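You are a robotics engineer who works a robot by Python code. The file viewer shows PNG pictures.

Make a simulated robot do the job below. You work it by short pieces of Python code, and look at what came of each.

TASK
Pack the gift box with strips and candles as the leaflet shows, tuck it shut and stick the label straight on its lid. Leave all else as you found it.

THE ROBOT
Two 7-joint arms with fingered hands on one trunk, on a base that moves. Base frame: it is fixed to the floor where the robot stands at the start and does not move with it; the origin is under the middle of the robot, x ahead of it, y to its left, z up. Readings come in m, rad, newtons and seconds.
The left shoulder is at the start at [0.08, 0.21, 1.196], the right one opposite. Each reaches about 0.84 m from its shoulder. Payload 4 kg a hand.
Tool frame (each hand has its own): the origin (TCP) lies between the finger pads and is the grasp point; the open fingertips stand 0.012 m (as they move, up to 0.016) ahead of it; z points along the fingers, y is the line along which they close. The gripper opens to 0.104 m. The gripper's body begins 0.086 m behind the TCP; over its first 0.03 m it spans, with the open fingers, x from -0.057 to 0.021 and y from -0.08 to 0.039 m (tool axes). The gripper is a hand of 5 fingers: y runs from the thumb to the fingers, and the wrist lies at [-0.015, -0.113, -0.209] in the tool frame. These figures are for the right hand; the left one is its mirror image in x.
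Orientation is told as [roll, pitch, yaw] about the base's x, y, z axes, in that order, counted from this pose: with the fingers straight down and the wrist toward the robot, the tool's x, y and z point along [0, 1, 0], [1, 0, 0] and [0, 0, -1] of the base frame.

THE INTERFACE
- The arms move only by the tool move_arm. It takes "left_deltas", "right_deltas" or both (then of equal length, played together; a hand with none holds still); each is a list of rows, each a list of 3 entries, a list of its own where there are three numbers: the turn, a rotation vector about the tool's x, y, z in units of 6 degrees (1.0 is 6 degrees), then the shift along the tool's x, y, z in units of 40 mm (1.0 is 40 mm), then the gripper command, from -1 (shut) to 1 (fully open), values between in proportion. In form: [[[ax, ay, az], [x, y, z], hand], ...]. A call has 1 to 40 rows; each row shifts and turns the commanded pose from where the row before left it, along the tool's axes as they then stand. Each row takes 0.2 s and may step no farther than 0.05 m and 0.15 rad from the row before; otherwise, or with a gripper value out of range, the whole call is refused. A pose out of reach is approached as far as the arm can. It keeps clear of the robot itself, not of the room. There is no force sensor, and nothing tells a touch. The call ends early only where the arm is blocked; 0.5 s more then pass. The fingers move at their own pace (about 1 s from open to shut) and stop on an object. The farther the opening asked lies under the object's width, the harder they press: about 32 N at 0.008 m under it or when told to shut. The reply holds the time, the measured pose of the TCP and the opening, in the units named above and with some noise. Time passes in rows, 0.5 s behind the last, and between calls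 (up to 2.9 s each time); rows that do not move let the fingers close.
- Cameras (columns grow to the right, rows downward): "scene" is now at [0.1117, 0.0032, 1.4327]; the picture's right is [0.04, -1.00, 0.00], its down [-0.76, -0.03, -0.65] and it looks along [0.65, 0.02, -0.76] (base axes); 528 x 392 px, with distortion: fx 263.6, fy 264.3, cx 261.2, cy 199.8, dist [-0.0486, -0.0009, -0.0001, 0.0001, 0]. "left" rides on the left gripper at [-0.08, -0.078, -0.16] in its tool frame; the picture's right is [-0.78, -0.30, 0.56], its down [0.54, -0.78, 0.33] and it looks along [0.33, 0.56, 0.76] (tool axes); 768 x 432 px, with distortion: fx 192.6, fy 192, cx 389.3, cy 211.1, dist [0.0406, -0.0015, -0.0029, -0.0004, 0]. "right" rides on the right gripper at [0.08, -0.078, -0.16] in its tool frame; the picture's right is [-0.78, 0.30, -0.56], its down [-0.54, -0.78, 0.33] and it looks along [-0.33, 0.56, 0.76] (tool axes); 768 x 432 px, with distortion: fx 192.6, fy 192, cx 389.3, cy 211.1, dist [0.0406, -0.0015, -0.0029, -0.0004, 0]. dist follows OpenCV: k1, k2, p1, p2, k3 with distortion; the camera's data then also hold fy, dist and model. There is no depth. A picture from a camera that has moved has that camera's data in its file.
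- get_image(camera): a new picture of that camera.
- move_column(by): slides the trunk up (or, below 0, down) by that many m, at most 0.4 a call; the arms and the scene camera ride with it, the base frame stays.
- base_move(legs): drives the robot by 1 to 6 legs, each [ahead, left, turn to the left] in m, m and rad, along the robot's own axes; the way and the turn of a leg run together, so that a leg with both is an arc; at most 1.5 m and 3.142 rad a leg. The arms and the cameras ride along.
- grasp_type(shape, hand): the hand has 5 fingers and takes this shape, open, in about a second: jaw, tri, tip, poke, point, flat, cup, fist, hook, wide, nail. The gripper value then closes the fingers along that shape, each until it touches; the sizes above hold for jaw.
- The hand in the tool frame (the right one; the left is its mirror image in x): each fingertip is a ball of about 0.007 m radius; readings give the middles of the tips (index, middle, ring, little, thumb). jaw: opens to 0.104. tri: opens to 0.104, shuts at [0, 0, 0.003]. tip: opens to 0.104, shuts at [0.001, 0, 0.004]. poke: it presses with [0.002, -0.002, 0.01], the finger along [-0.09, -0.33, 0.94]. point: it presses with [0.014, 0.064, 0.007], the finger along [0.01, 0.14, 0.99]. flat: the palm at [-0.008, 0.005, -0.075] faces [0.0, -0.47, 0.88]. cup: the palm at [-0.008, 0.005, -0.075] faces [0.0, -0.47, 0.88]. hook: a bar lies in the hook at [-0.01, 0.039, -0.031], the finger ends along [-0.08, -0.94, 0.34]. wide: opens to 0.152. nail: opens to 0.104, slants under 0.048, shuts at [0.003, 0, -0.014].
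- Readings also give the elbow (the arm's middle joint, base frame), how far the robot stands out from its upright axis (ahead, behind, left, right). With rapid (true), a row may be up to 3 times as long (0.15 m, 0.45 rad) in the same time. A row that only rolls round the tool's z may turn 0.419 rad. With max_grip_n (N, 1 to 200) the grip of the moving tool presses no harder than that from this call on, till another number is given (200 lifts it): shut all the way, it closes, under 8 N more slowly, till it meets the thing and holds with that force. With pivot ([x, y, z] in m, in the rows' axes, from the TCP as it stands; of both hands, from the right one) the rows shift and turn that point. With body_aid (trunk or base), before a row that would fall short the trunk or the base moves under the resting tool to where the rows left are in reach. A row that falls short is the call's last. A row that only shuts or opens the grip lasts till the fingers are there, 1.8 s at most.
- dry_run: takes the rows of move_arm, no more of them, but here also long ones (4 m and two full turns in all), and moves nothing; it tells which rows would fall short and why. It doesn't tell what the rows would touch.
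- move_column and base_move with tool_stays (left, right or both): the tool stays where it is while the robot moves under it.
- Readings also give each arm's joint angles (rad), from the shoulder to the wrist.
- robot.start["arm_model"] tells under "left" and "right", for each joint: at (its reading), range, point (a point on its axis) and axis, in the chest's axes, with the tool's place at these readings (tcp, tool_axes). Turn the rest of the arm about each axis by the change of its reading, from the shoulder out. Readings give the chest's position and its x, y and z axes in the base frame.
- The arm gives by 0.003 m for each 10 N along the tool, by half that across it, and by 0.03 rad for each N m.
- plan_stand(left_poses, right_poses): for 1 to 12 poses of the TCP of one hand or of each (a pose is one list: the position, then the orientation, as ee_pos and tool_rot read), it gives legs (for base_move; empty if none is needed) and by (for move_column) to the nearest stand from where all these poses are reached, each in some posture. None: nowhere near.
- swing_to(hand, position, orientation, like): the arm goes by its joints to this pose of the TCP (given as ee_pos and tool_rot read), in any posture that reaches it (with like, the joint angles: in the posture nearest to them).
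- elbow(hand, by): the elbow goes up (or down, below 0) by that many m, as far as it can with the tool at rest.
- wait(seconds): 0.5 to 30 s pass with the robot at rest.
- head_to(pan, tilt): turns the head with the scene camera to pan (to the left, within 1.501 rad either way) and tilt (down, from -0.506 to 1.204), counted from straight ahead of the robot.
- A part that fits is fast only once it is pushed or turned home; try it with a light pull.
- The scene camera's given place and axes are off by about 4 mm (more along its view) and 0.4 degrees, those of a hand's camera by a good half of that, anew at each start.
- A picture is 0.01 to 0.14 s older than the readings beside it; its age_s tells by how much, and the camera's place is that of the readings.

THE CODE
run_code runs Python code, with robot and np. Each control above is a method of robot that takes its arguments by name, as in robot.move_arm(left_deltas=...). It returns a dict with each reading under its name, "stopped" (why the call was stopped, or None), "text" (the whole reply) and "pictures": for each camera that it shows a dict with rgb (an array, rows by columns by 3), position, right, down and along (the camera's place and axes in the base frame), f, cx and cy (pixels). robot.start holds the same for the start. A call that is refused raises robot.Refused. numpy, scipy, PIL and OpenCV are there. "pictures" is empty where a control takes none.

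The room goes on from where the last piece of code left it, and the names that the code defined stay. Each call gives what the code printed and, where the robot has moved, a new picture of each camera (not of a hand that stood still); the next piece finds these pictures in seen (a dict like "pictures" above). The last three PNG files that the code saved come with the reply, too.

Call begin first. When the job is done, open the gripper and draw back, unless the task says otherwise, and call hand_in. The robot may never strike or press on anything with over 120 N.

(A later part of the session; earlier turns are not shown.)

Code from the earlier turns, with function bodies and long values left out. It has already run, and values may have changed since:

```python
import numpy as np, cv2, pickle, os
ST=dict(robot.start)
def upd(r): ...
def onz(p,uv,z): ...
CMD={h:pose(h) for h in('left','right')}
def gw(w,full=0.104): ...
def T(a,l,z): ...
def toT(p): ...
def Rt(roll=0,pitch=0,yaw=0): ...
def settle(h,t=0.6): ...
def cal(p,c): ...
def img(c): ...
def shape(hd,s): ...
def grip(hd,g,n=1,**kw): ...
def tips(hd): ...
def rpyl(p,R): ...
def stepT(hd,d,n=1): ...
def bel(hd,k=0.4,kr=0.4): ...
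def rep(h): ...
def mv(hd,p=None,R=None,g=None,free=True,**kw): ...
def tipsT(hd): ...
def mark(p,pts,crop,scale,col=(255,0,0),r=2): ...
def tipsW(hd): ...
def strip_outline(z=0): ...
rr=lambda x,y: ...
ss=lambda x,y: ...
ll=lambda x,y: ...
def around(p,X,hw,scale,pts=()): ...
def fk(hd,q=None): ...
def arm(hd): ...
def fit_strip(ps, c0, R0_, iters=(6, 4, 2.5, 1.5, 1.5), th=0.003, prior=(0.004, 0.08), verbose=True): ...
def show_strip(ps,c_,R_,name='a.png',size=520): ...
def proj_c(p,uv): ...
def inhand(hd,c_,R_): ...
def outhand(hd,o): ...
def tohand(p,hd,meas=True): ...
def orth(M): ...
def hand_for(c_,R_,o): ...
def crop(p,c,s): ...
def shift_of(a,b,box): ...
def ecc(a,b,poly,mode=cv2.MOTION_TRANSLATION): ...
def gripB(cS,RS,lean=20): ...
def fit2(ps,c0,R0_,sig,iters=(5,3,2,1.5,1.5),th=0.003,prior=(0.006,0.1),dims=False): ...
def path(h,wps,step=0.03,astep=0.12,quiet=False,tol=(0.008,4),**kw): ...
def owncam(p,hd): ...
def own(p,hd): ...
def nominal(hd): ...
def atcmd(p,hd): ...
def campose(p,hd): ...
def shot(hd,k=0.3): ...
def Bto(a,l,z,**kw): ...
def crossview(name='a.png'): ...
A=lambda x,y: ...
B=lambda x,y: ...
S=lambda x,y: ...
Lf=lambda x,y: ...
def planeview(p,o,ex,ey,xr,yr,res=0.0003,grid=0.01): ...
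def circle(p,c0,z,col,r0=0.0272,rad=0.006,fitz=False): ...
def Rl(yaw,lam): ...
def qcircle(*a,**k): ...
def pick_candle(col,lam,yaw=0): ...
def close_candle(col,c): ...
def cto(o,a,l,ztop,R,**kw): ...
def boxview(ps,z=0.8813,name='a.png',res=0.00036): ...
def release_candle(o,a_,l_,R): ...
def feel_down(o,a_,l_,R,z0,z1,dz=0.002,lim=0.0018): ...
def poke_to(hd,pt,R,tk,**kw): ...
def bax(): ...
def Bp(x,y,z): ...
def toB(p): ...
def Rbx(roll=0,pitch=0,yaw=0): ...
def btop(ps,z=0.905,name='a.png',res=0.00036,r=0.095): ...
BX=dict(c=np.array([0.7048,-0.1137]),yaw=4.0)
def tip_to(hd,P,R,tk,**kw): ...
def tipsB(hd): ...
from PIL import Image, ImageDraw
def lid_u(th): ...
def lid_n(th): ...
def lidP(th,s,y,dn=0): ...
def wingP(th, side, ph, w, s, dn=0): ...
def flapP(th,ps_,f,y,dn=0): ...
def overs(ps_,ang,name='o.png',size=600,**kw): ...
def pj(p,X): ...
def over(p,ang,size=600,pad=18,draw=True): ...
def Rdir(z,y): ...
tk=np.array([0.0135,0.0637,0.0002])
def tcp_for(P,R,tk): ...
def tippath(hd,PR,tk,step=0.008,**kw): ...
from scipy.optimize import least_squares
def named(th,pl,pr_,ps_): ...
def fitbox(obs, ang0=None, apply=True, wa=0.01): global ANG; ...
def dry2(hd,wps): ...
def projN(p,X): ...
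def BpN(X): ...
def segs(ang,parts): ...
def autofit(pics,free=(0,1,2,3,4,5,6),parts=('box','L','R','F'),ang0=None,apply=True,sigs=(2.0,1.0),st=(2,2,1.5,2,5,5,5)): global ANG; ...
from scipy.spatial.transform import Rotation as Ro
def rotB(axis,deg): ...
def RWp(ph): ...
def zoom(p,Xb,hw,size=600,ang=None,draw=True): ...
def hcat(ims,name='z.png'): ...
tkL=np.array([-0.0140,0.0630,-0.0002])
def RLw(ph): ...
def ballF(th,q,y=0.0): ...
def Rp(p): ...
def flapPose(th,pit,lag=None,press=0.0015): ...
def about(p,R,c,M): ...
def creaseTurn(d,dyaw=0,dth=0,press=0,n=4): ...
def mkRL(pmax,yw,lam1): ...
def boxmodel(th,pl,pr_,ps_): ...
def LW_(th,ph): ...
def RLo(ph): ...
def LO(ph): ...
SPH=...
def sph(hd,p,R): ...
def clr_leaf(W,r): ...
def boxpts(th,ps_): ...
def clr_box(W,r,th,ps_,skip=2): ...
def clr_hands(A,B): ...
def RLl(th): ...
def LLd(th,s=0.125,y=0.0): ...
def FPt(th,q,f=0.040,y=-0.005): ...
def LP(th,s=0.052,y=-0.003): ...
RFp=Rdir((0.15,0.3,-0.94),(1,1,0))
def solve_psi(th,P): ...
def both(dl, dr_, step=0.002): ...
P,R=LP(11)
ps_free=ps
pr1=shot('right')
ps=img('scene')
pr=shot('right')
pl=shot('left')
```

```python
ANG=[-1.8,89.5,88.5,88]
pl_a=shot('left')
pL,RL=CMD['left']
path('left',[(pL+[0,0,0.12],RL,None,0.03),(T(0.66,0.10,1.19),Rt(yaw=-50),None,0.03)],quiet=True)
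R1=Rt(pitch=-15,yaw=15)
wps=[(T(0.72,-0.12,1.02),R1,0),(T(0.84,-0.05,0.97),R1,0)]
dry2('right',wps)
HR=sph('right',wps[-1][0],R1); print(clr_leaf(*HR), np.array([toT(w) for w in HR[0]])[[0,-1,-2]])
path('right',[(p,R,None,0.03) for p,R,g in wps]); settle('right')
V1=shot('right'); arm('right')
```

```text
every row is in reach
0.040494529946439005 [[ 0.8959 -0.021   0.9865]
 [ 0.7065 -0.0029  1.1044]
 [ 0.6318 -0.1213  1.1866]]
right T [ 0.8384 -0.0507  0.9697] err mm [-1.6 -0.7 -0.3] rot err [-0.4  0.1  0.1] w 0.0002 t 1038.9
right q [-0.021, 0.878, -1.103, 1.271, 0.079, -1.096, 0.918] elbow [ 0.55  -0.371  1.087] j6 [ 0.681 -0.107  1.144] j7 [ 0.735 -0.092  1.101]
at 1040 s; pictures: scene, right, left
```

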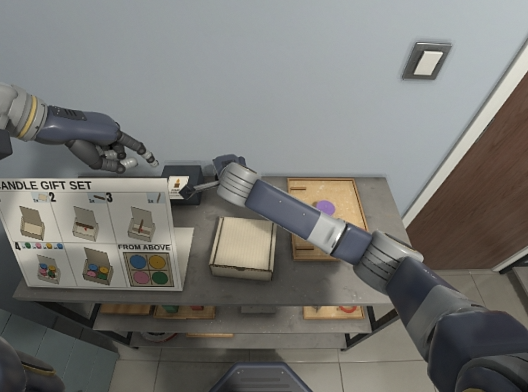

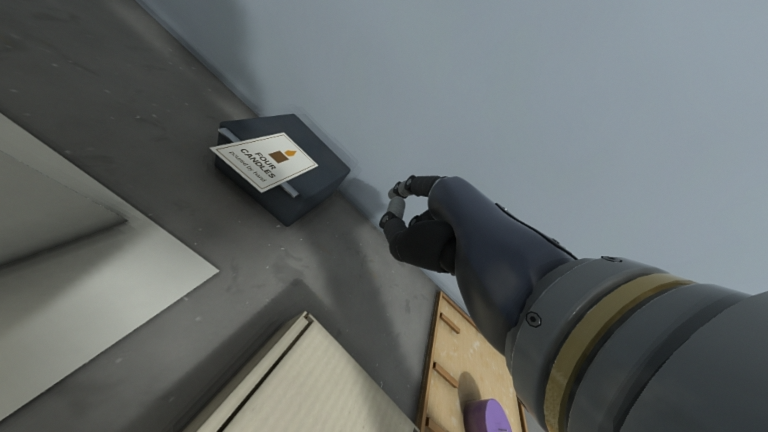

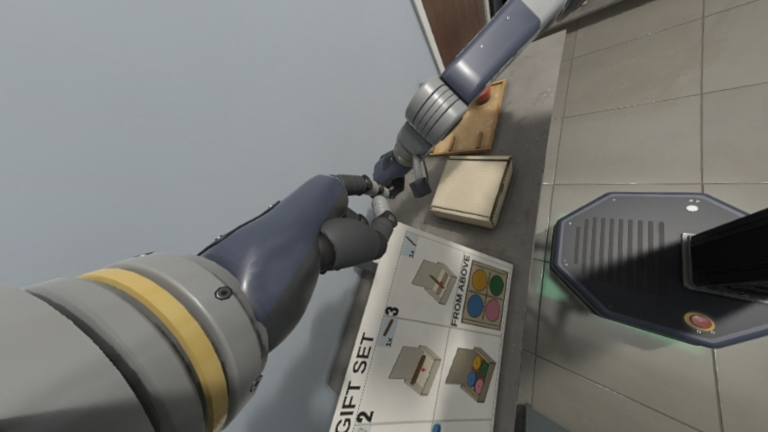

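```python
R2=Rt(pitch=-45,yaw=55)
wps=[(T(0.885,0.0,0.955),R2,0)]
dry2('right',wps)
HR=sph('right',wps[-1][0],R2); Q=np.array([toT(w) for w in HR[0]]); print(clr_leaf(*HR), Q[[0,-1,-2,-3]], (Q[:,0]+HR[1]).max(), clr_box(*HR,0,90))
path('right',[(p,R,None,0.02) for p,R,g in wps]); settle('right')
V2=shot('right'); arm('right')
def zoomW(p,X,hw,size=600,pts=()):
    u=pj(p,X); x0,y0=int(u[0]-hw),int(u[1]-hw); sc=size/(2*hw)
    im=Image.fromarray(p['rgb']).crop((x0,y0,x0+2*hw,y0+2*hw)).resize((size,size),Image.BICUBIC); dr=ImageDraw.Draw(im)
    for l_ in pts:
        U=[((q[0]+0.5-x0)*sc,(q[1]+0.5-y0)*sc) for q in projN(p,np.array(l_))]
        if len(U)>1: dr.line(U,fill=(255,0,0))
        else: dr.ellipse([U[0][0]-3,U[0][1]-3,U[0][0]+3,U[0][1]+3],outline=(255,0,0))
    dr.text((3,3),f'x0={x0} y0={y0} sc={sc:.3f}',fill=(255,255,0)); return im
XL=T(0.90,0.11,0.89)
hcat([zoomW(V1,XL,75),zoomW(V2,XL,75),zoomW(pl_a,XL,60)])
```

```text
every row is in reach
0.127438645537012 [[ 0.8998  0.0446  1.    ]
 [ 0.7229 -0.092   1.013 ]
 [ 0.7261 -0.253   1.0328]
 [ 0.7667 -0.1951  1.0229]] 0.9237502462395518 (np.float64(0.073854245478844), 21)
right T [ 0.885  -0.001   0.9554] err mm [-0.  -1.   0.4] rot err [-0.  -0.1  0.3] w 0.0002 t 1041.7
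right q [0.117, 0.991, -1.52, 0.812, 0.351, 0.288, 0.698] elbow [ 0.571 -0.407  1.12 ] j6 [ 0.763 -0.197  1.024] j7 [ 0.803 -0.14   1.015]
at 1042 s; pictures: scene, right, z.png
```

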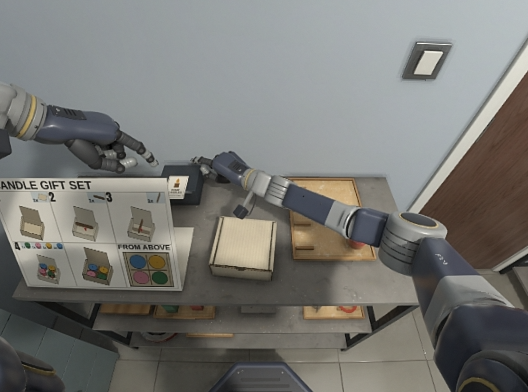

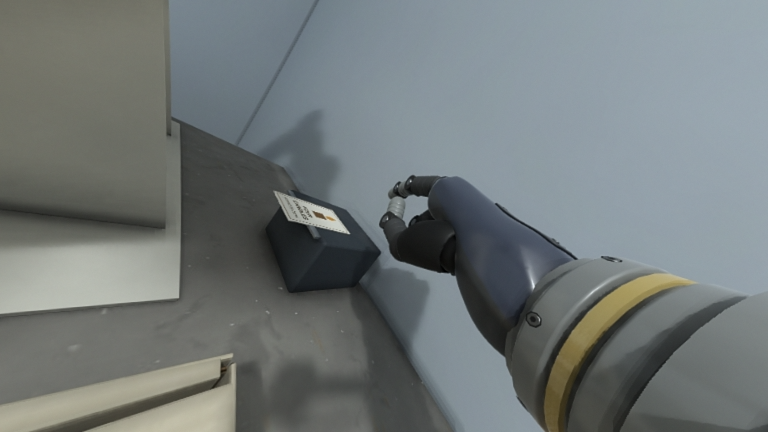

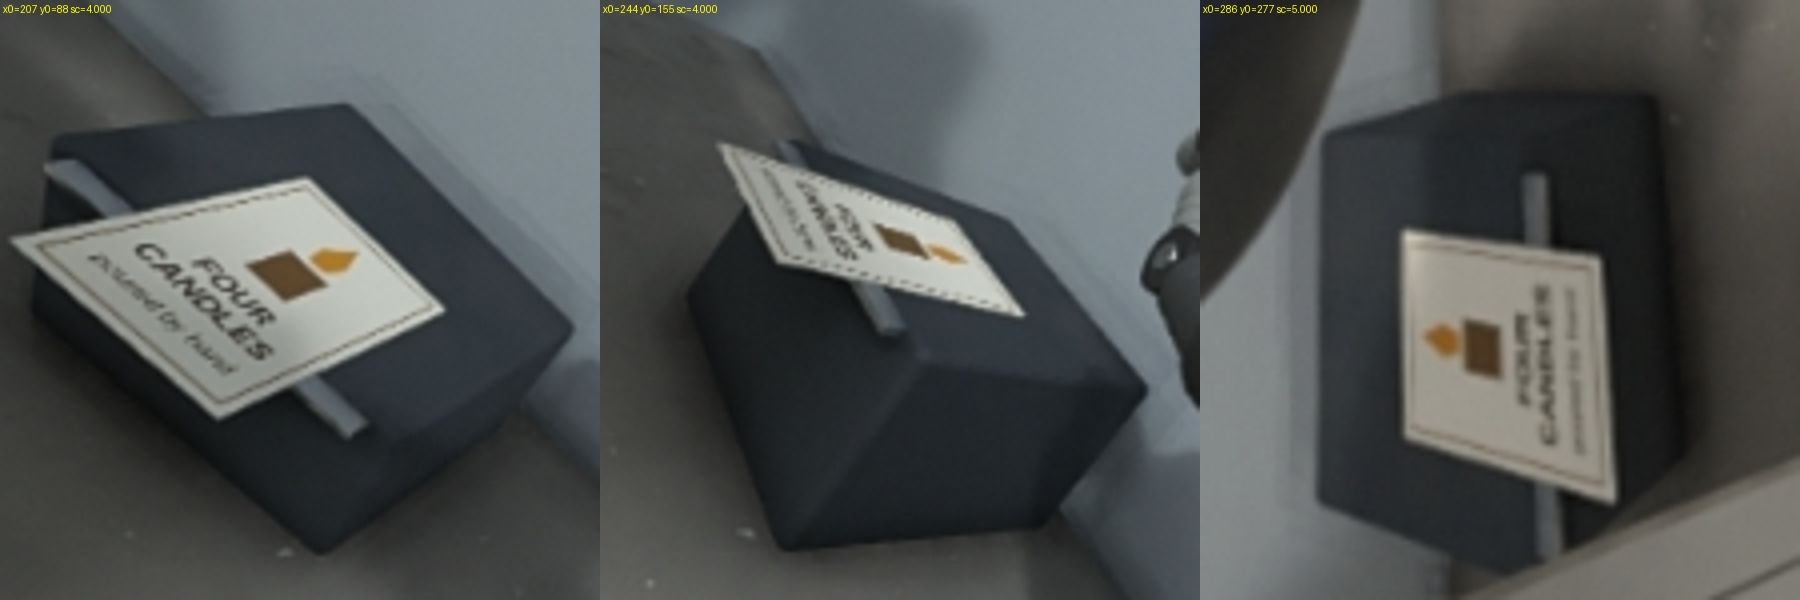

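```python
def uvz(u,v,x0,y0,sc,ox=0): return np.array([(u-ox)/sc+x0-0.5,v/sc+y0-0.5])
def tri2(obs):
    X0=np.asarray(onz(obs[0][0],obs[0][1],0.89)).reshape(-1)[:3]
    so=least_squares(lambda X:np.concatenate([pj(p,X)-u for p,u in obs]),X0); return so.x,np.sqrt(np.mean(so.fun**2))
a1=lambda u,v:(V1,uvz(u,v,207,88,4)); a2=lambda u,v:(V2,uvz(u,v,244,155,4,600)); a3=lambda u,v:(pl_a,uvz(u,v,286,277,5,1200))
OB={'FL':[a1(9,238),a2(718,143),a3(1616,504)],'FR':[a1(217,420),a2(778,263),a3(1601,256)],'BR':[a1(445,309),a2(1025,317),a3(1402,229)],'BL':[a1(306,176),a2(953,220),a3(1404,437)],
 'barR':[a1(357,432),a2(893,332),a3(1535,175)],'barL':[a1(52,165),a2(785,143),a3(1551,565)],
 'tFR':[a1(372,443),a2(920,365)],'tBR':[a1(574,327),a2(1146,388),a3(1322,135)],'tBL':[a1(347,102),a2(1010,218),a3(1316,500)],'bFR':[a1(320,555),a2(785,550),a3(1655,95)],'bFL':[a1(30,315),a2(686,297),a3(1688,455)]}
LC={}
for k_,o in OB.items():
    X,e_=tri2(o); LC[k_]=toT(X); print(k_,toT(X).round(4),round(e_,2), toT(tri2(o[:2])[0]).round(4))
print('w',np.linalg.norm(LC['FL']-LC['FR']),np.linalg.norm(LC['BL']-LC['BR']),'len',np.linalg.norm(LC['FL']-LC['BL']),np.linalg.norm(LC['FR']-LC['BR']))
dv=(LC['FL']+LC['FR']-LC['BL']-LC['BR'])/2; print('tilt',np.degrees(np.arctan2(dv[2],np.hypot(dv[0],dv[1]))),'yaw',np.degrees(np.arctan2(-dv[1],-dv[0])))
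```

```text
FL [0.8323 0.1411 0.9128] 1.11 [0.8304 0.1379 0.9149]
FR [0.8304 0.0787 0.9138] 0.69 [0.8294 0.0773 0.9147]
BR [0.92   0.0785 0.915 ] 0.56 [0.9185 0.0774 0.9154]
BL [0.9213 0.1396 0.9149] 0.74 [0.9186 0.1369 0.9163]
barR [0.8568 0.0583 0.9129] 0.61 [0.8558 0.0572 0.9136]
barL [0.8594 0.1613 0.9118] 1.36 [0.856  0.1564 0.9146]
tFR [0.8655 0.0542 0.906 ] 1.24 [0.8655 0.0542 0.906 ]
tBR [0.968  0.0499 0.9133] 0.67 [0.9654 0.0487 0.914 ]
tBL [0.9717 0.1674 0.9132] 0.61 [0.9679 0.1642 0.9147]
bFR [0.864  0.0502 0.8408] 0.23 [0.8635 0.0497 0.8414]
bFL [0.865  0.1687 0.8384] 0.83 [0.8625 0.1649 0.8416]
w 0.06246683782428112 0.06113258731392301 len 0.08905934128388596 0.08968552951907308
tilt -1.0478232725034182 yaw -0.5603796390311044
at 1042 s; pictures: none, as the robot has not moved
```

```python
am=robot.start['arm_model']['right']
print(am.keys() if isinstance(am,dict) else type(am))
js=am['joints'] if isinstance(am,dict) and 'joints' in am else am
print([j['range'] for j in js] if isinstance(js,list) else js)
def RT(z,y):
    z=np.array(z,float); z/=np.linalg.norm(z); y=np.array(y,float); y-=z*(y@z); y/=np.linalg.norm(y); x=np.cross(y,z)
    return np.column_stack([T(*v) for v in (x,y,z)])
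def RA(hd_,dn=0):
    hh=np.radians(hd_); d_=np.radians(dn); return RT((np.cos(hh)*np.cos(d_),np.sin(hh)*np.cos(d_),-np.sin(d_)),(0,0,-1))
def rpy(R):
    R0=np.array([[0,1,0],[1,0,0],[0,0,-1]],float).T
    return Ro.from_matrix(R@R0.T).as_euler('xyz')
print(rpy(CMD['right'][1]), ST['right_tool_rot'])
for hd_ in (45,55,65):
    r=robot.plan_stand(right_poses=[list(T(0.842,0.095,0.9145))+list(rpy(RA(hd_))),list(T(0.80,0.05,0.96))+list(rpy(RA(hd_))),list(Bp(-0.03,-0.01,0.93))+list(rpy(RA(hd_-7,17)))])
    print(hd_,r['text'][:300])
```

```text
dict_keys(['at', 'range', 'point', 'axis', 'slides', 'tcp', 'tool_axes'])
{'at': [-0.03787, 0.62238, -0.12305, 1.84167, -0.02618, -1.8202, 0.14661], 'range': [[-1.8675, 1.8675], [-1.15192, 2.16421], [-2.56563, 2.56563], [0.03491, 2.56563], [-2.86234, 2.86234], [-2.00713, 2.00713], [-3.00197, 3.00197]], 'point': [[0.0771, -0.2103, 0.0702], [0.0773, -0.2103, 0.0002], [0.1299, -0.2083, -0.0728], [0.2366, -0.2066, -0.2547], [0.28, -0.1943, -0.1677], [0.4053, -0.1654, -0.0093], [0.4477, -0.1654, -0.0651]], 'axis': [[0.0023, 0.0002, -1.0], [0.0379, -0.9993, -0.0001], [0.5844, 0.0223, -0.8112], [0.1371, -0.988, 0.0716], [0.6143, 0.1415, 0.7763], [0.1167, -0.9893, 0.088], [0.6046, 0.0004, -0.7965]], 'slides': [False, False, False, False, False, False, False], 'tcp': [0.5195, -0.1503, -0.2181], 'tool_axes': [[-0.0003, 1.0, 0.0003], [1.0, 0.0003, 0.0035], [0.0035, 0.0003, -1.0]]}
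[-0.0005 -0.7851  1.1792] [-0.002, -0.786, 1.183]
solution.py:74: UserWarning: Gimbal lock detected. Setting third angle to zero since it is not possible to uniquely determine all angles.
45 legs: []
by: -0.2
55 legs: [[0.0, 0.075, 0.0]]
by: -0.1
65 legs: [[0.0, 0.0, 0.262]]
by: -0.1
at 1042 s; pictures: scene
```

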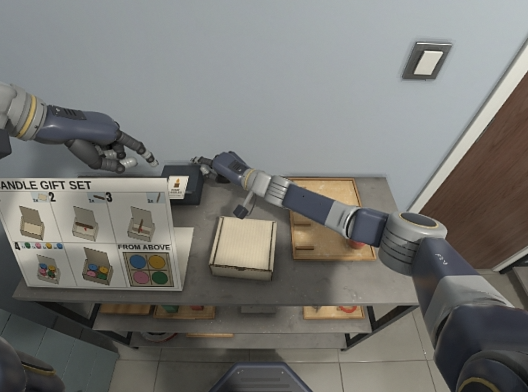

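```python
print([k for k in ST.keys() if 'chest' in k or 'joint' in k or 'base' in k or 'column' in k]); 
for k in ST.keys():
    if 'chest' in k or 'joint' in k or 'base' in k or 'column' in k or 'trunk' in k: print(k,ST[k])
```

```text
['left_joint angles', 'right_joint angles', 'chest position', 'chest axes', "left joints allow a turn about the tool's z of", "right joints allow a turn about the tool's z of"]
left_joint angles [1.286, 1.496, -1.045, 1.854, 1.836, -1.477, -0.26]
right_joint angles [0.117, 0.991, -1.52, 0.812, 0.351, 0.288, 0.698]
trunk travel left (down, up) [-0.66, 0.18]
chest position [0.2729, -0.091, 1.285]
chest axes [[0.976, 0.2178, -0.0027], [-0.2178, 0.976, -0.0011], [0.0024, 0.0017, 1.0]]
left joints allow a turn about the tool's z of [1.396, -0.873]
right joints allow a turn about the tool's z of [0.349, -0.873]
at 1042 s; pictures: none, as the robot has not moved
```

```python
def fk(hd,q,dz=0.0,shift=(0,0)):
    am=robot.start['arm_model'][hd]; P=np.array(am['point'],float); Ax=np.array(am['axis'],float); Ax/=np.linalg.norm(Ax,axis=1)[:,None]
    R=np.eye(3); p=np.zeros(3); J=[]
    for i in range(7):
        J.append(R@P[i]+p)
        M=Ro.from_rotvec(Ax[i]*(q[i]-am['at'][i])).as_matrix()
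        p=p+R@(P[i]-M@P[i]); R=R@M
    C=np.array(ST['chest axes']).T; c=np.array(ST['chest position'])+[0,0,dz]+T(shift[0],shift[1],0)
    return c+C@(R@np.array(am['tcp'])+p), C@R@np.array(am['tool_axes']).T, [c+C@j for j in J]
p_,R_,J_=fk('right',ST['right_joint angles']); print(toT(p_),toT(CMD['right'][0]),np.degrees(Ro.from_matrix(R_.T@CMD['right'][1]).magnitude()))
def ik(hd,p,R,q0,dz=0.0,shift=(0,0),wm=0.002):
    rg=np.array(robot.start['arm_model'][hd]['range']); mid=rg.mean(1); hw=(rg[:,1]-rg[:,0])/2
    def f(q):
        p1,R1_,_=fk(hd,q,dz,shift); return np.concatenate([p1-p,0.2*Ro.from_matrix(R1_@R.T).as_rotvec(),wm*((q-mid)/hw)**3])
    so=least_squares(f,np.clip(q0,rg[:,0]+1e-3,rg[:,1]-1e-3),bounds=(rg[:,0],rg[:,1]),max_nfev=60)
    return so.x,np.linalg.norm(so.fun[:6]),np.min(np.minimum(so.x-rg[:,0],rg[:,1]-so.x))
seeds=[[0.1,1,-1.5,0.8,0.3,0.3,-2.4],[0.1,1,-1.5,0.8,2.5,0.3,1.5],[0.1,1,-1.5,0.8,-1.5,-0.5,-0.6],[0.1,1,-1.5,0.8,1.7,-0.5,2.4],[0.1,0.6,-1.0,0.8,-2.4,0.5,0.3]]
Ppick=T(0.842,0.095,0.9145); Pplace=Bp(-0.03,-0.01,0.93)
for dz in (0,-0.08):
  for nm,p,R in [('pick45',Ppick,RA(45)),('place',Pplace,RA(38,17))]:
    for s0 in seeds:
        q,e_,m_=ik('right',p,R,np.array(s0,float),dz)
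        if e_<0.004: print(dz,nm,q.round(2),round(e_,4),'margin',round(m_,2),'elbow',toT(fk('right',q,dz)[2][3]).round(3))
```

```text
[ 0.8811 -0.0007  0.9571] [0.8853 0.0002 0.9552] 0.21600346842019347
0 pick45 [-0.29  1.1  -1.72  0.75  0.45 -0.37 -2.07] 0.0 margin 0.72 elbow [ 0.587 -0.299  1.151]
0 pick45 [-0.29  1.1  -1.72  0.75  0.45 -0.37 -2.07] 0.0 margin 0.72 elbow [ 0.587 -0.299  1.151]
0 pick45 [-0.29  1.04 -1.57  0.75 -2.71  0.39  0.92] 0.0001 margin 0.15 elbow [ 0.577 -0.304  1.132]
0 place [ 0.5   1.04 -2.01  1.92  0.34 -1.06 -2.  ] 0.0 margin 0.55 elbow [ 0.547 -0.499  1.141]
0 place [ 1.18 -0.78 -1.25  1.92  2.86  1.15 -0.83] 0.0001 margin 0.0 elbow [ 0.224 -0.167  1.076]
0 place [ 0.5   1.04 -2.01  1.92  0.34 -1.06 -2.  ] 0.0 margin 0.55 elbow [ 0.547 -0.499  1.141]
0 place [ 1.13 -0.68 -1.28  1.92 -0.25 -1.17  2.41] 0.0 margin 0.47 elbow [ 0.224 -0.191  1.056]
0 place [ 0.48  1.06 -2.02  1.92 -2.8   1.06  1.17] 0.0 margin 0.07 elbow [ 0.552 -0.498  1.147]
-0.08 pick45 [-0.2   1.25 -1.72  0.98  0.61 -0.53 -2.17] 0.0 margin 0.84 elbow [ 0.608 -0.321  1.112]
-0.08 pick45 [-0.2   1.25 -1.72  0.98  0.61 -0.53 -2.17] 0.0 margin 0.84 elbow [ 0.608 -0.321  1.112]
-0.08 pick45 [-1.13  0.87  0.91  0.98 -0.21 -0.76  2.58] 0.0 margin 0.42 elbow [ 0.404 -0.151  1.002]
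-0.08 pick45 [-0.2   1.22 -1.68  0.98 -2.54  0.54  0.94] 0.0 margin 0.32 elbow [ 0.606 -0.322  1.105]
-0.08 place [ 0.43  1.28 -1.87  2.07  0.59 -1.17 -1.95] 0.0 margin 0.5 elbow [ 0.579 -0.496  1.126]
-0.08 place [ 1.28 -0.78 -1.53  2.07  2.73  1.42 -0.72] 0.0 margin 0.14 elbow [ 0.244 -0.161  0.993]
-0.08 place [ 0.44  1.27 -1.86  2.07  0.59 -1.18 -1.97] 0.0 margin 0.5 elbow [ 0.577 -0.497  1.121]
-0.08 place [ 1.28 -0.76 -1.54  2.07 -0.4  -1.43  2.44] 0.0 margin 0.39 elbow [ 0.245 -0.165  0.989]
-0.08 place [ 0.42  1.32 -1.88  2.07 -2.54  1.15  1.22] 0.0 margin 0.32 elbow [ 0.583 -0.495  1.135]
at 1042 s; pictures: none, as the robot has not moved
```

```python
pA=T(0.79,-0.08,1.03); pB=T(0.78,-0.06,1.01); RB=RA(48,5)
qa,_,_=ik('right',pA,R2,np.array(ST['right_joint angles'])); qb,_,_=ik('right',pB,RB,np.array([-0.29,1.1,-1.72,0.75,0.45,-0.37,-2.07])); print(qa.round(2),qb.round(2))
HL=sph('left',*CMD['left']); wps=[(pA,R2,None,0.025)]
for f in np.linspace(0,1,9)[1:]:
    p,R,_=fk('right',qa+(qb-qa)*f); HR=sph('right',p,R); HR=(HR[0][[i for i in range(len(SPH)) if i!=len(SPH)-2]],HR[1][[i for i in range(len(SPH)) if i!=len(SPH)-2]])
    print(round(f,2),toT(p).round(3),'leaf',round(clr_leaf(*HR)*1000),'low',round((HR[0][:,2]-HR[1]).min(),3),'hands',round(clr_hands(HL,HR)*1000))
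    wps.append((p,R,None,0.025))
dry2('right',[(p,R,0) for p,R,g,s in wps])
```

```text
[ 0.66  1.01 -1.71  1.54  0.65 -0.    0.36] [ 0.37  1.36 -1.91  1.64  0.63 -0.61 -2.18]
0.12 [ 0.79  -0.08   1.014] leaf 97 low 1.028 hands 138
0.25 [ 0.791 -0.082  1.003] leaf 93 low 1.004 hands 141
0.38 [ 0.793 -0.083  0.998] leaf 98 low 0.986 hands 141
0.5 [ 0.795 -0.083  0.998] leaf 104 low 0.965 hands 143
0.62 [ 0.795 -0.08   1.001] leaf 102 low 0.949 hands 159
0.75 [ 0.793 -0.075  1.005] leaf 103 low 0.94 hands 176
0.88 [ 0.788 -0.067  1.008] leaf 108 low 0.937 hands 178
1.0 [ 0.78 -0.06  1.01] leaf 120 low 0.94 hands 180
every row is in reach
at 1042 s; pictures: scene
```

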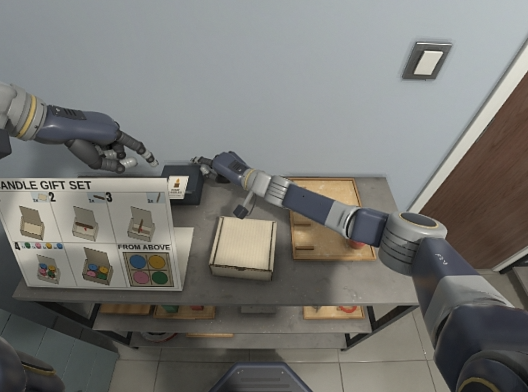

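```python
path('right',wps); 
shape('right','tip')
print(tips('right'))
grip('right',gw(0.02),2); print(tips('right'))
grip('right',gw(0.004),2); print(tips('right'))
arm('right')
ps=img('scene'); pl=shot('left'); pr=shot('right')
hcat([zoomW(ps,pB,45),zoomW(pl,pB,60)])
```

```text
right T [ 0.7783 -0.0598  1.0104] err mm [-1.7  0.2  0.4] rot err [-0.1 -0.1 -0.1] w 0.0002 t 1050.3
[[-0.0002  0.0579  0.0025]
 [-0.0092 -0.004  -0.0474]
 [-0.025  -0.0082 -0.0571]
 [-0.0359 -0.0088 -0.0628]
 [ 0.001  -0.056   0.0035]]
[[ 0.0012  0.016   0.0037]
 [-0.0097 -0.004  -0.0472]
 [-0.0254 -0.0071 -0.0554]
 [-0.0358 -0.0084 -0.0617]
 [ 0.     -0.0175  0.0032]]
[[ 0.0015  0.0087  0.0044]
 [-0.0097 -0.004  -0.0472]
 [-0.0254 -0.0071 -0.0554]
 [-0.036  -0.0077 -0.0621]
 [ 0.0003 -0.0101  0.0028]]
Traceback (most recent call last):
  File "code168", line 6, in <module>
    arm('right')
    ~~~^^^^^^^^^
  File "code26", line 12, in arm
    pts,p,R=fk(hd);print(hd,'q',ST[hd+'_joint angles'],'elbow',toT(pts[3]).round(3),'j6',toT(pts[5]).round(3),'j7',toT(pts[6]).round(3))
            ~~^^^^
TypeError: fk() missing 1 required positional argument: 'q'
at 1055 s; pictures: scene, right
```

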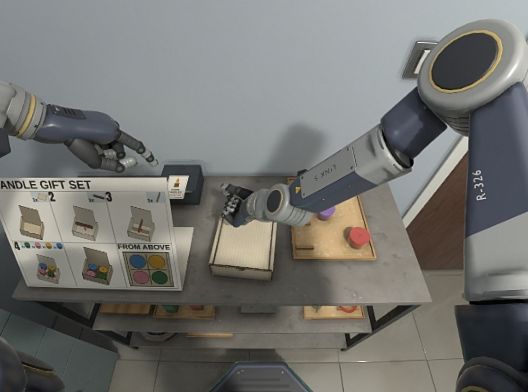

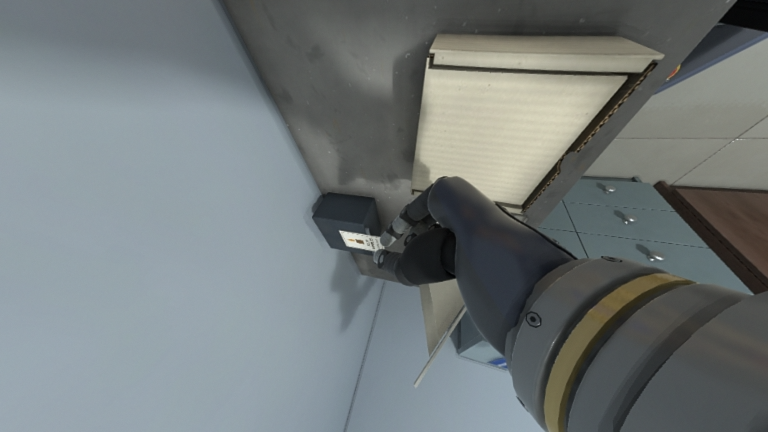

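```python
def arm(hd):
    q=ST[hd+'_joint angles']; p,R,J=fk(hd,q); print(hd,'q',q,'elbow',toT(J[3]).round(3),'j6',toT(J[5]).round(3),'j7',toT(J[6]).round(3))
arm('right'); arm('left')
ps=img('scene'); pl=shot('left'); pr=shot('right')
hcat([zoomW(ps,pB,45),zoomW(pl,pB,60)])
Image.fromarray(pl['rgb']).save('l.png')
RP=RA(45)
dry2('right',[(T(0.785,0.03,0.98),RP,0),(T(0.812,0.065,0.9145),RP,0),(T(0.842,0.095,0.9145),RP,0),(T(0.83,0.09,0.95),RP,0),(T(0.76,0.0,0.98),RP,0),(Bp(-0.03,-0.01,0.96),RA(38,17),0),(Bp(-0.03,-0.01,0.93),RA(38,17),0)])
```

```text
right q [0.007, 1.868, -2.513, 1.663, 0.035, -0.379, -0.873] elbow [ 0.606 -0.37   1.386] j6 [ 0.632 -0.196  1.143] j7 [ 0.667 -0.158  1.096]
left q [1.285, 1.499, -1.042, 1.854, 1.838, -1.478, -0.258] elbow [0.391 0.354 1.251] j6 [0.599 0.197 1.401] j7 [0.626 0.165 1.345]
every row is in reach
at 1055 s; pictures: scene, z.png, l.png
```

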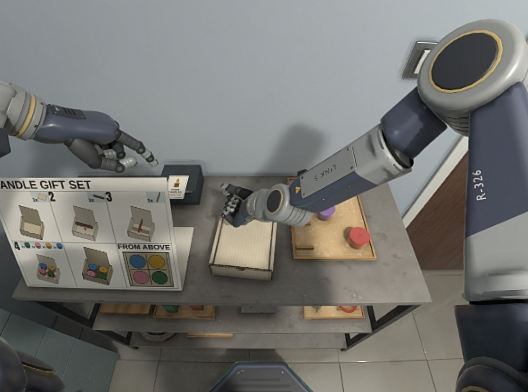

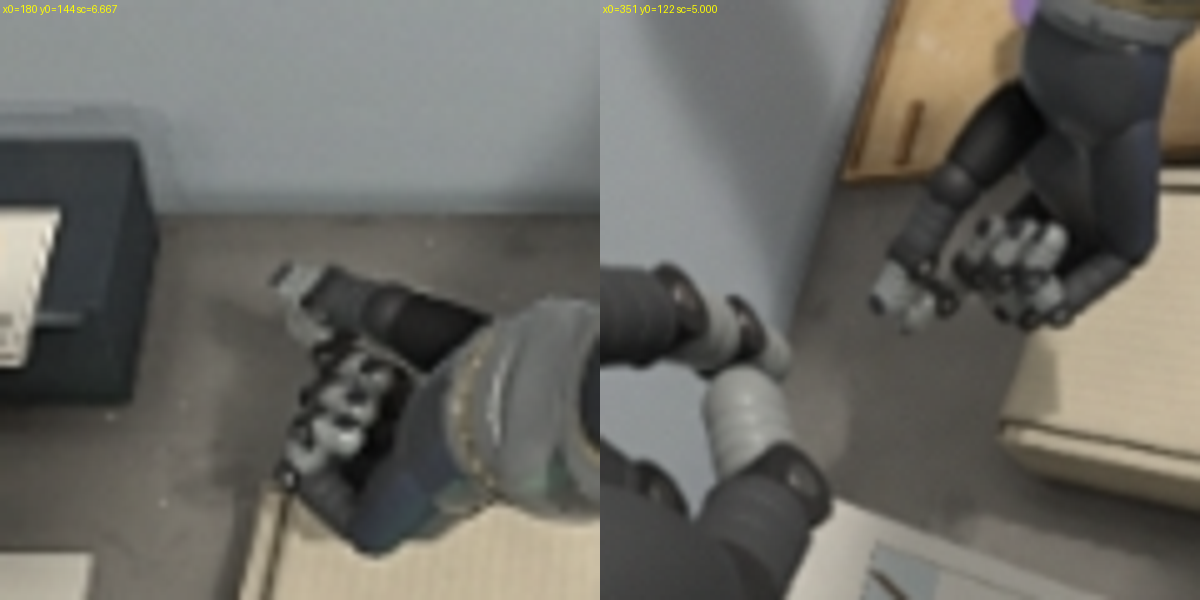

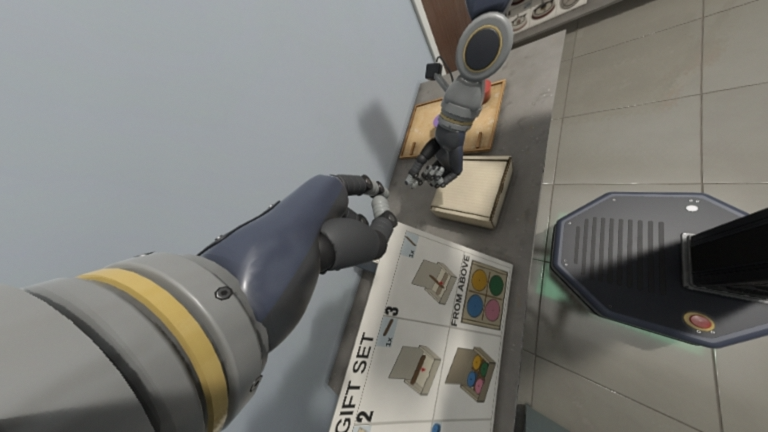

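```python
SPT=np.array([[0.001,0.016,0.004,0.007],[0.002,0.027,-0.014,0.008],[0.004,0.040,-0.038,0.009],[0.006,0.038,-0.062,0.010],[0.010,0.033,-0.085,0.013],
 [0,-0.017,0.003,0.008],[0,-0.027,-0.018,0.011],[0,-0.033,-0.04,0.014],[0.0,-0.035,-0.07,0.018],[0,-0.035,-0.11,0.018]]
 +[[x,0.030,-0.038,0.010] for x in (-0.011,-0.028,-0.047)]+[[x,0.033,-0.09,0.012] for x in (-0.011,-0.028,-0.047)]+[[x,-0.005,-0.05,0.008] for x in (-0.01,-0.025,-0.037)]
 +[[0.008,0.008,-0.105,0.016],[-0.04,0.005,-0.105,0.016],[-0.015,-0.04,-0.125,0.038],[-0.015,-0.072,-0.153,0.04],[-0.015,-0.113,-0.209,0.05],[0.08,-0.078,-0.16,0.025]])
def spt(p,R): return p+SPT[:,:3]@R.T,SPT[:,3]
W_=[T(0.80,0.0,0.985),T(0.81,0.055,0.962),T(0.812,0.09,0.938),T(0.812,0.097,0.9145),T(0.8385,0.0945,0.9145),T(0.83,0.094,0.935)]
for p in W_:
    HR=spt(p,RP); c_=clr_box(*HR,-1,88,skip=0); print(toT(p).round(3),'leaf',round(clr_leaf(*HR)*1000),'box',round(c_[0]*1000),c_[1],'low',round((HR[0][:,2]-HR[1]).min(),3))
r_=robot.elbow(hand='right',by=-0.12); upd(r_); arm('right'); rep('right')
g2=gw(0.022)
dry2('right',[(p,RP,g2) for p in W_])
```

```text
[0.8   0.    0.985] leaf 85 box 32 2 low 0.936
[0.81  0.055 0.962] leaf 49 box 20 4 low 0.913
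[0.812 0.09  0.938] leaf 26 box 33 19 low 0.889
[0.812 0.097 0.914] leaf 25 box 31 21 low 0.865
[0.838 0.094 0.914] leaf 40 box 31 21 low 0.865
[0.83  0.094 0.935] leaf 28 box 37 19 low 0.886
right q [0.321, 1.484, -2.019, 1.662, 0.569, -0.548, -1.963] elbow [ 0.603 -0.469  1.268] j6 [ 0.632 -0.197  1.144] j7 [ 0.667 -0.158  1.097]
right T [ 0.7786 -0.0602  1.0108] err mm [-1.3 -0.2  0.5] rot err [-0.   0.1 -0.2] w 0.0011 t 1056.7
every row is in reach
at 1057 s; pictures: scene
```

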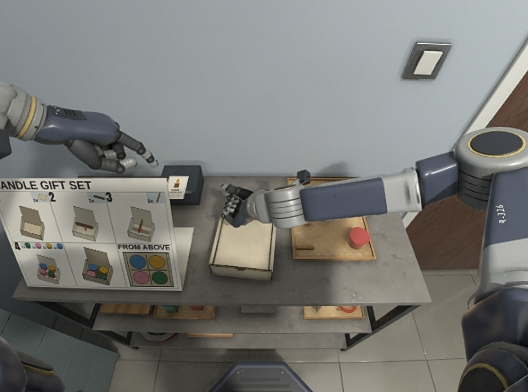

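```python
grip('right',g2,2,max_grip_n=7)
path('right',[(W_[0],RP,g2,0.025),(W_[1],RP,g2,0.02),(W_[2],RP,g2,0.012),(W_[3],RP,g2,0.008)])
settle('right',1.0)
V3=shot('right'); ps=img('scene'); arm('right'); print(tipsT('right')[[0,4]])
LBW=[T(*LC[k_]) for k_ in ('FL','FR','BR','BL','FL')]
tw=tipsW('right')
hcat([zoomW(V3,T(0.85,0.1,0.914),65,700,[LBW,[tw[0]],[tw[4]]]),zoomW(ps,T(0.85,0.1,0.914),35,700,[LBW,[tw[0]],[tw[4]]])])
```

```text
right T [0.8116 0.0977 0.9155] err mm [-0.4  0.7  1. ] rot err [0.  0.  0.2] w 0.017 t 1066.1
right q [-0.26, 1.131, -1.841, 0.915, 0.304, -0.459, -1.822] elbow [ 0.593 -0.304  1.161] j6 [ 0.65  -0.04   1.029] j7 [ 0.689 -0.001  0.987]
[[0.8152 0.1009 0.8968]
 [0.814  0.0998 0.9339]]
at 1067 s; pictures: scene, right, z.png
```

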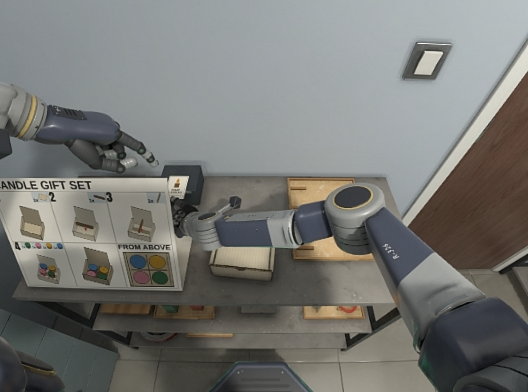

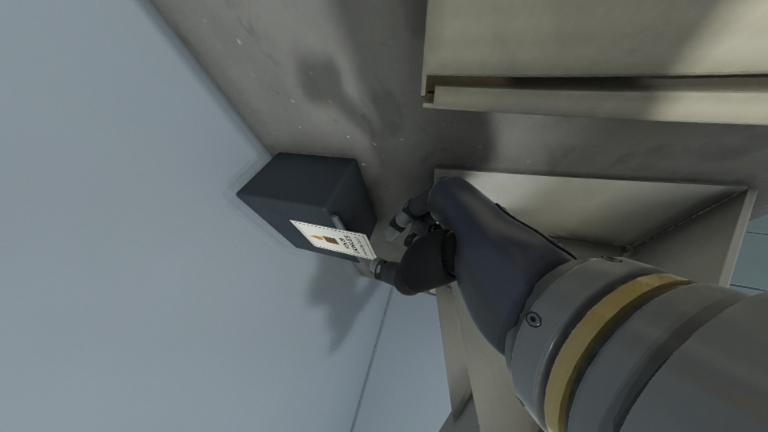

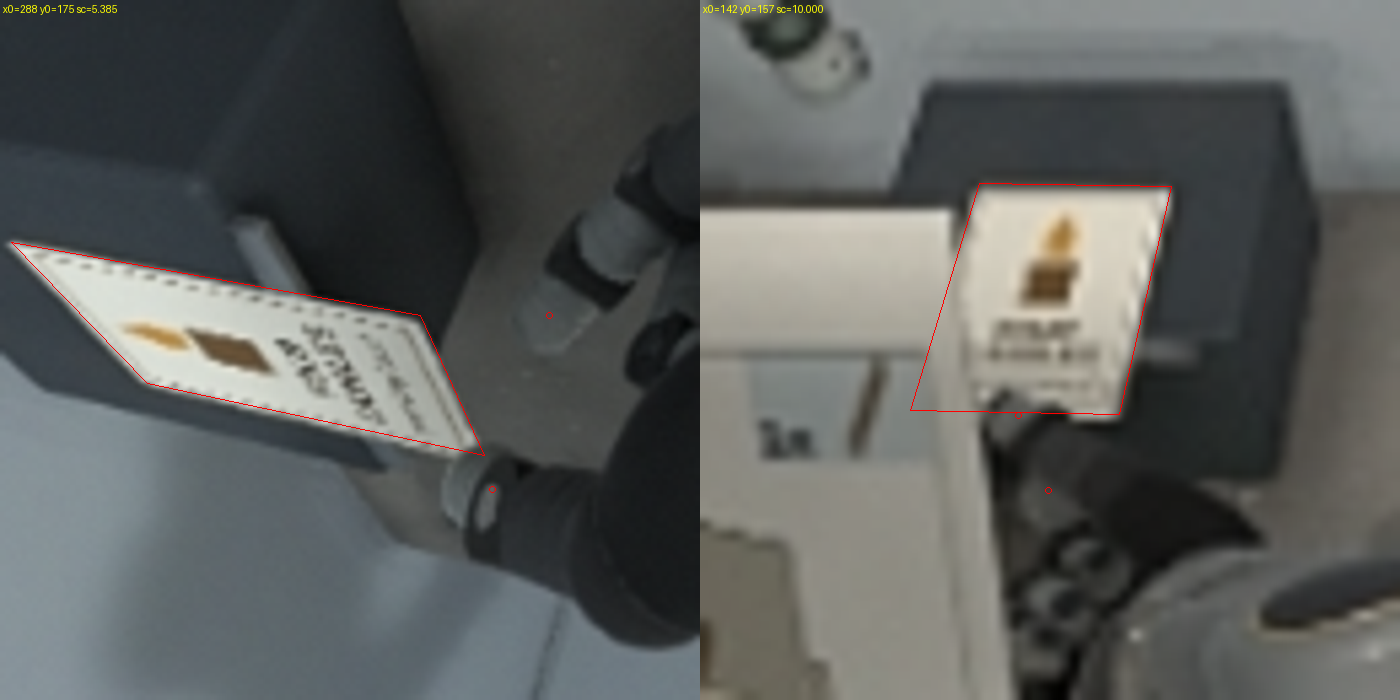

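```python
pG=T(0.8385,0.097,0.9138)
path('right',[(pG,RP,g2,0.005)]); settle('right')
V4=shot('right'); print(tipsT('right')[[0,4]])
grip('right',gw(0.008),2); print(tipsT('right')[[0,4]])
grip('right',-1,3,max_grip_n=7); settle('right',1.0)
V5=shot('right'); ps=img('scene'); print(tips('right')[[0,4]], tipsT('right')[[0,4]]); rep('right')
hcat([zoomW(V4,T(0.86,0.1,0.914),60,600,[LBW]),zoomW(V5,T(0.86,0.1,0.914),60,600,[LBW]),zoomW(ps,T(0.85,0.1,0.914),35,600,[LBW])])
```

```text
right T [0.8366 0.0974 0.9149] err mm [-1.9  0.4  1.1] rot err [-0.1 -0.1  0.2] w 0.017 t 1068.6
[[0.8402 0.1004 0.8962]
 [0.839  0.0993 0.9333]]
[[0.8404 0.0975 0.9075]
 [0.8374 0.0983 0.924 ]]
[[ 0.0018  0.005   0.0044]
 [-0.0001 -0.0054  0.0033]] [[0.8406 0.0967 0.9097]
 [0.8385 0.0973 0.9201]]
right T [0.8363 0.0949 0.9147] err mm [-1.4 -1.3  0.6] rot err [-0.1 -0.   0. ] w 0.0002 t 1073.2
at 1073 s; pictures: scene, right, z.png
```

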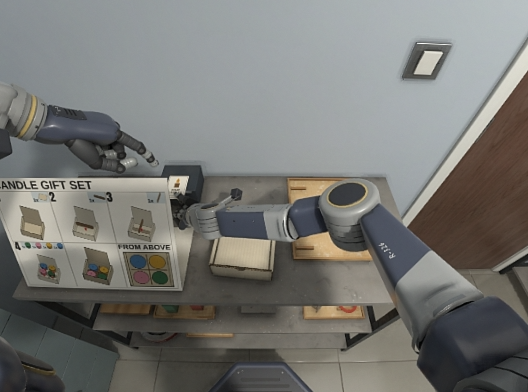

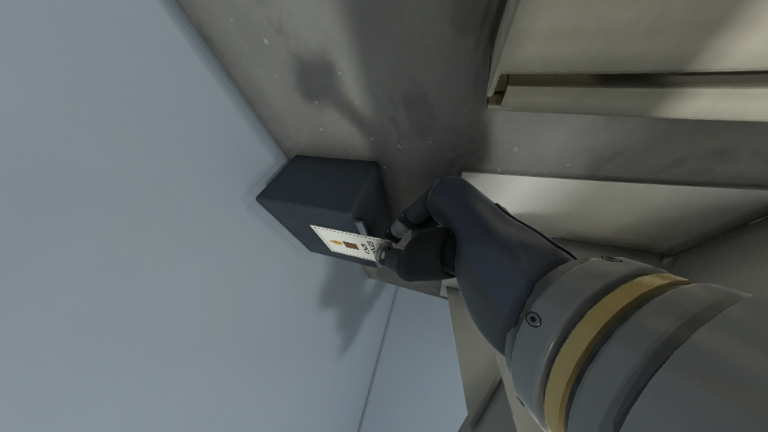

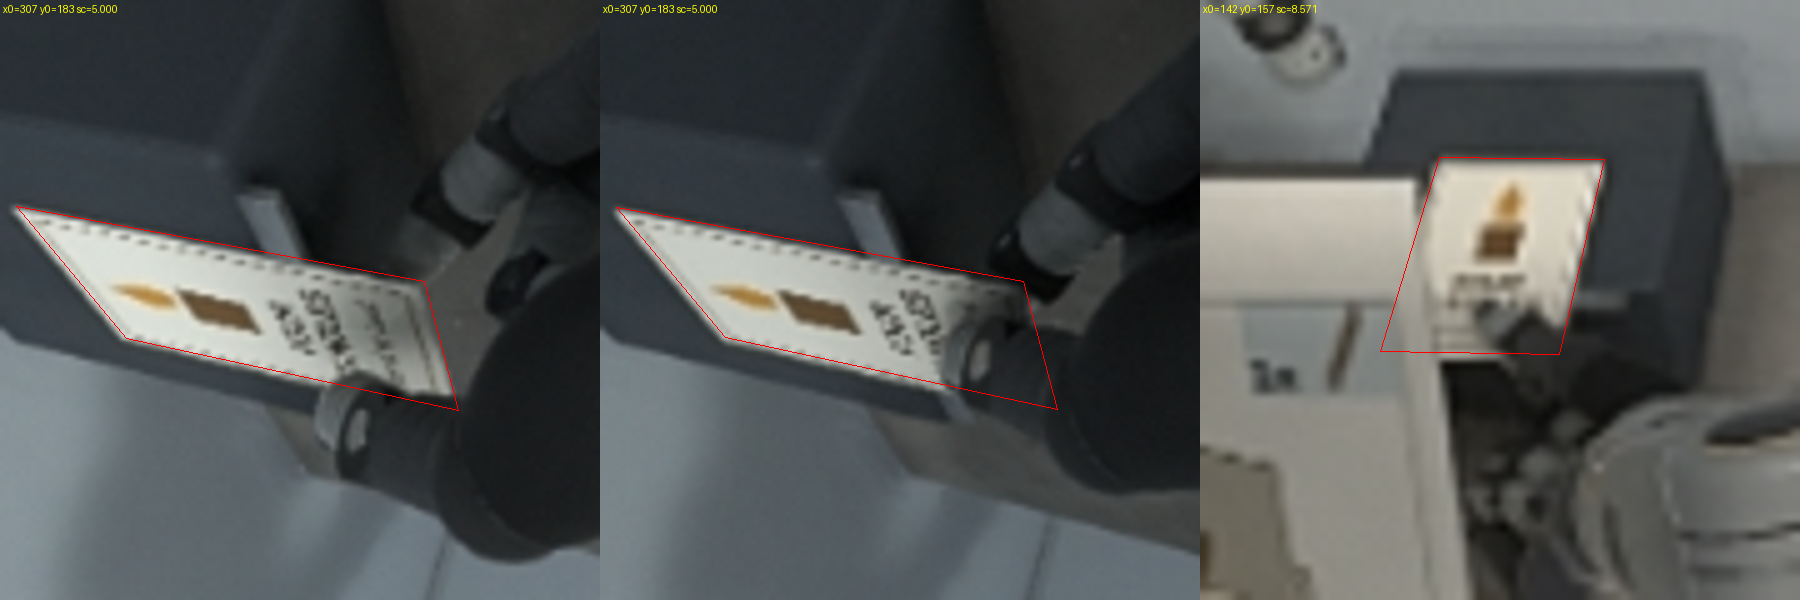

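```python
path('right',[(pG+[0,0,0.008],RP,-1,0.0015)]); settle('right')
V6=shot('right'); ps=img('scene'); print(tips('right')[[0,4]]); rep('right')
LBW2=[p+[0,0,0.008] for p in LBW]
DSP=[T(*LC[k_]) for k_ in ('bFL','bFR','tFR','tBR','tBL')]
hcat([zoomW(V6,T(0.87,0.1,0.9),75,700,[LBW2,DSP]),zoomW(ps,T(0.87,0.1,0.914),35,700,[LBW2,DSP])])
```

```text
right T [0.8386 0.0974 0.9236] err mm [0.1 0.4 1.8] rot err [-0.2 -0.   0.2] w 0.0002 t 1074.7
[[ 0.0009  0.0048  0.0045]
 [-0.0001 -0.0054  0.0033]]
right T [0.8382 0.0976 0.9237] err mm [-0.5  0.8  1.7] rot err [-0.1  0.   0. ] w 0.0002 t 1075.3
at 1075 s; pictures: scene, right, z.png
```

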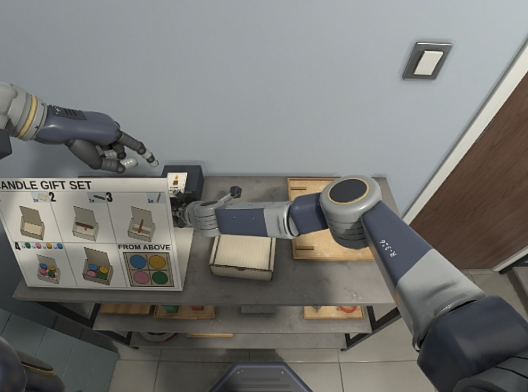

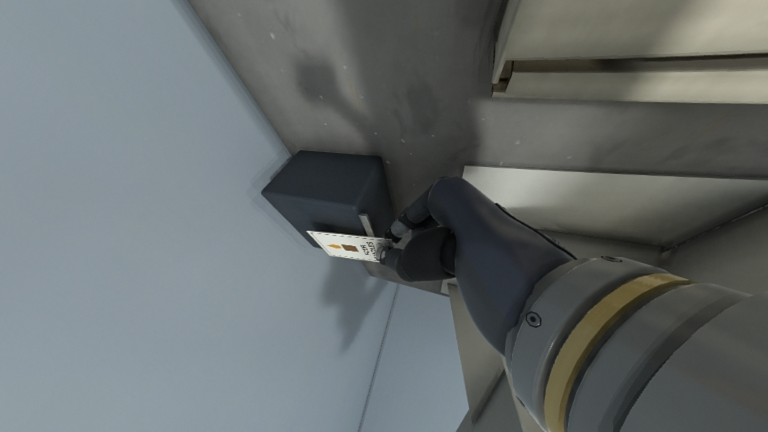

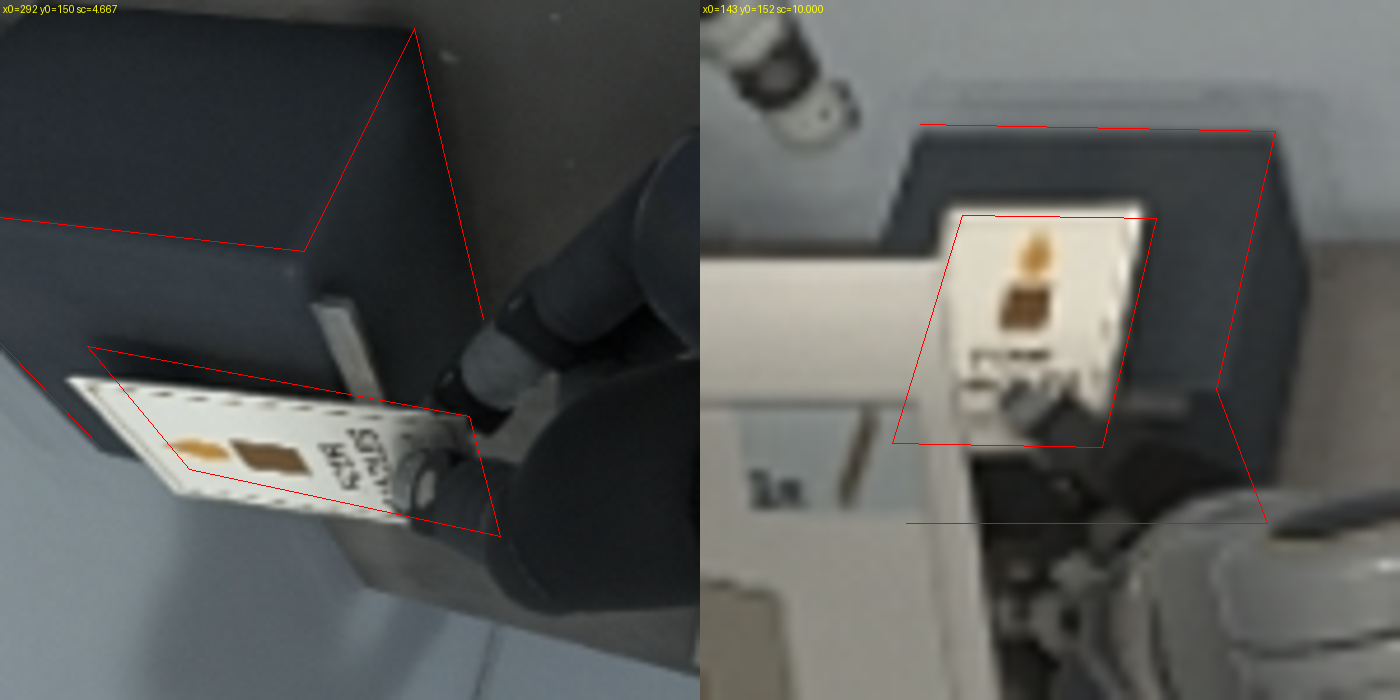

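```python
path('right',[(T(0.835,0.092,0.938),RP,-1,0.006),(T(0.82,0.05,0.963),RP,-1,0.012),(T(0.78,-0.02,0.985),RP,-1,0.015),(T(0.70,-0.10,0.985),RP,-1,0.02),(Bp(-0.04,-0.012,0.98),RA(38,8),-1,0.015)])
RLv=Rdir((0.0,0.1,-1.0),(np.cos(np.radians(-75)),np.sin(np.radians(-75)),0))
pv=tcp_for(Bp(0.075,0.055,1.04),RLv,tkL); HL=sph('left',pv,RLv); print('leaf',clr_leaf(*HL),'hands',clr_hands(HL,spt(*CMD['right'])))
arm('right')
ps=img('scene'); V7=shot('right'); pl=shot('left'); print(tips('right')[[0,4]])
```

```text
right T [ 0.6498 -0.112   0.98  ] err mm [-2.6  0.4  0. ] rot err [-0.   0.1 -0.2] w 0.0002 t 1080.6
leaf 0.02320368583694841 hands 0.12037900691293399
right q [0.504, 1.141, -2.1, 2.077, 0.143, -1.096, -1.768] elbow [ 0.559 -0.506  1.171] j6 [ 0.487 -0.218  1.123] j7 [ 0.526 -0.188  1.073]
[[ 0.0019  0.0041  0.0051]
 [ 0.0009 -0.0043  0.002 ]]
at 1081 s; pictures: scene, right
```

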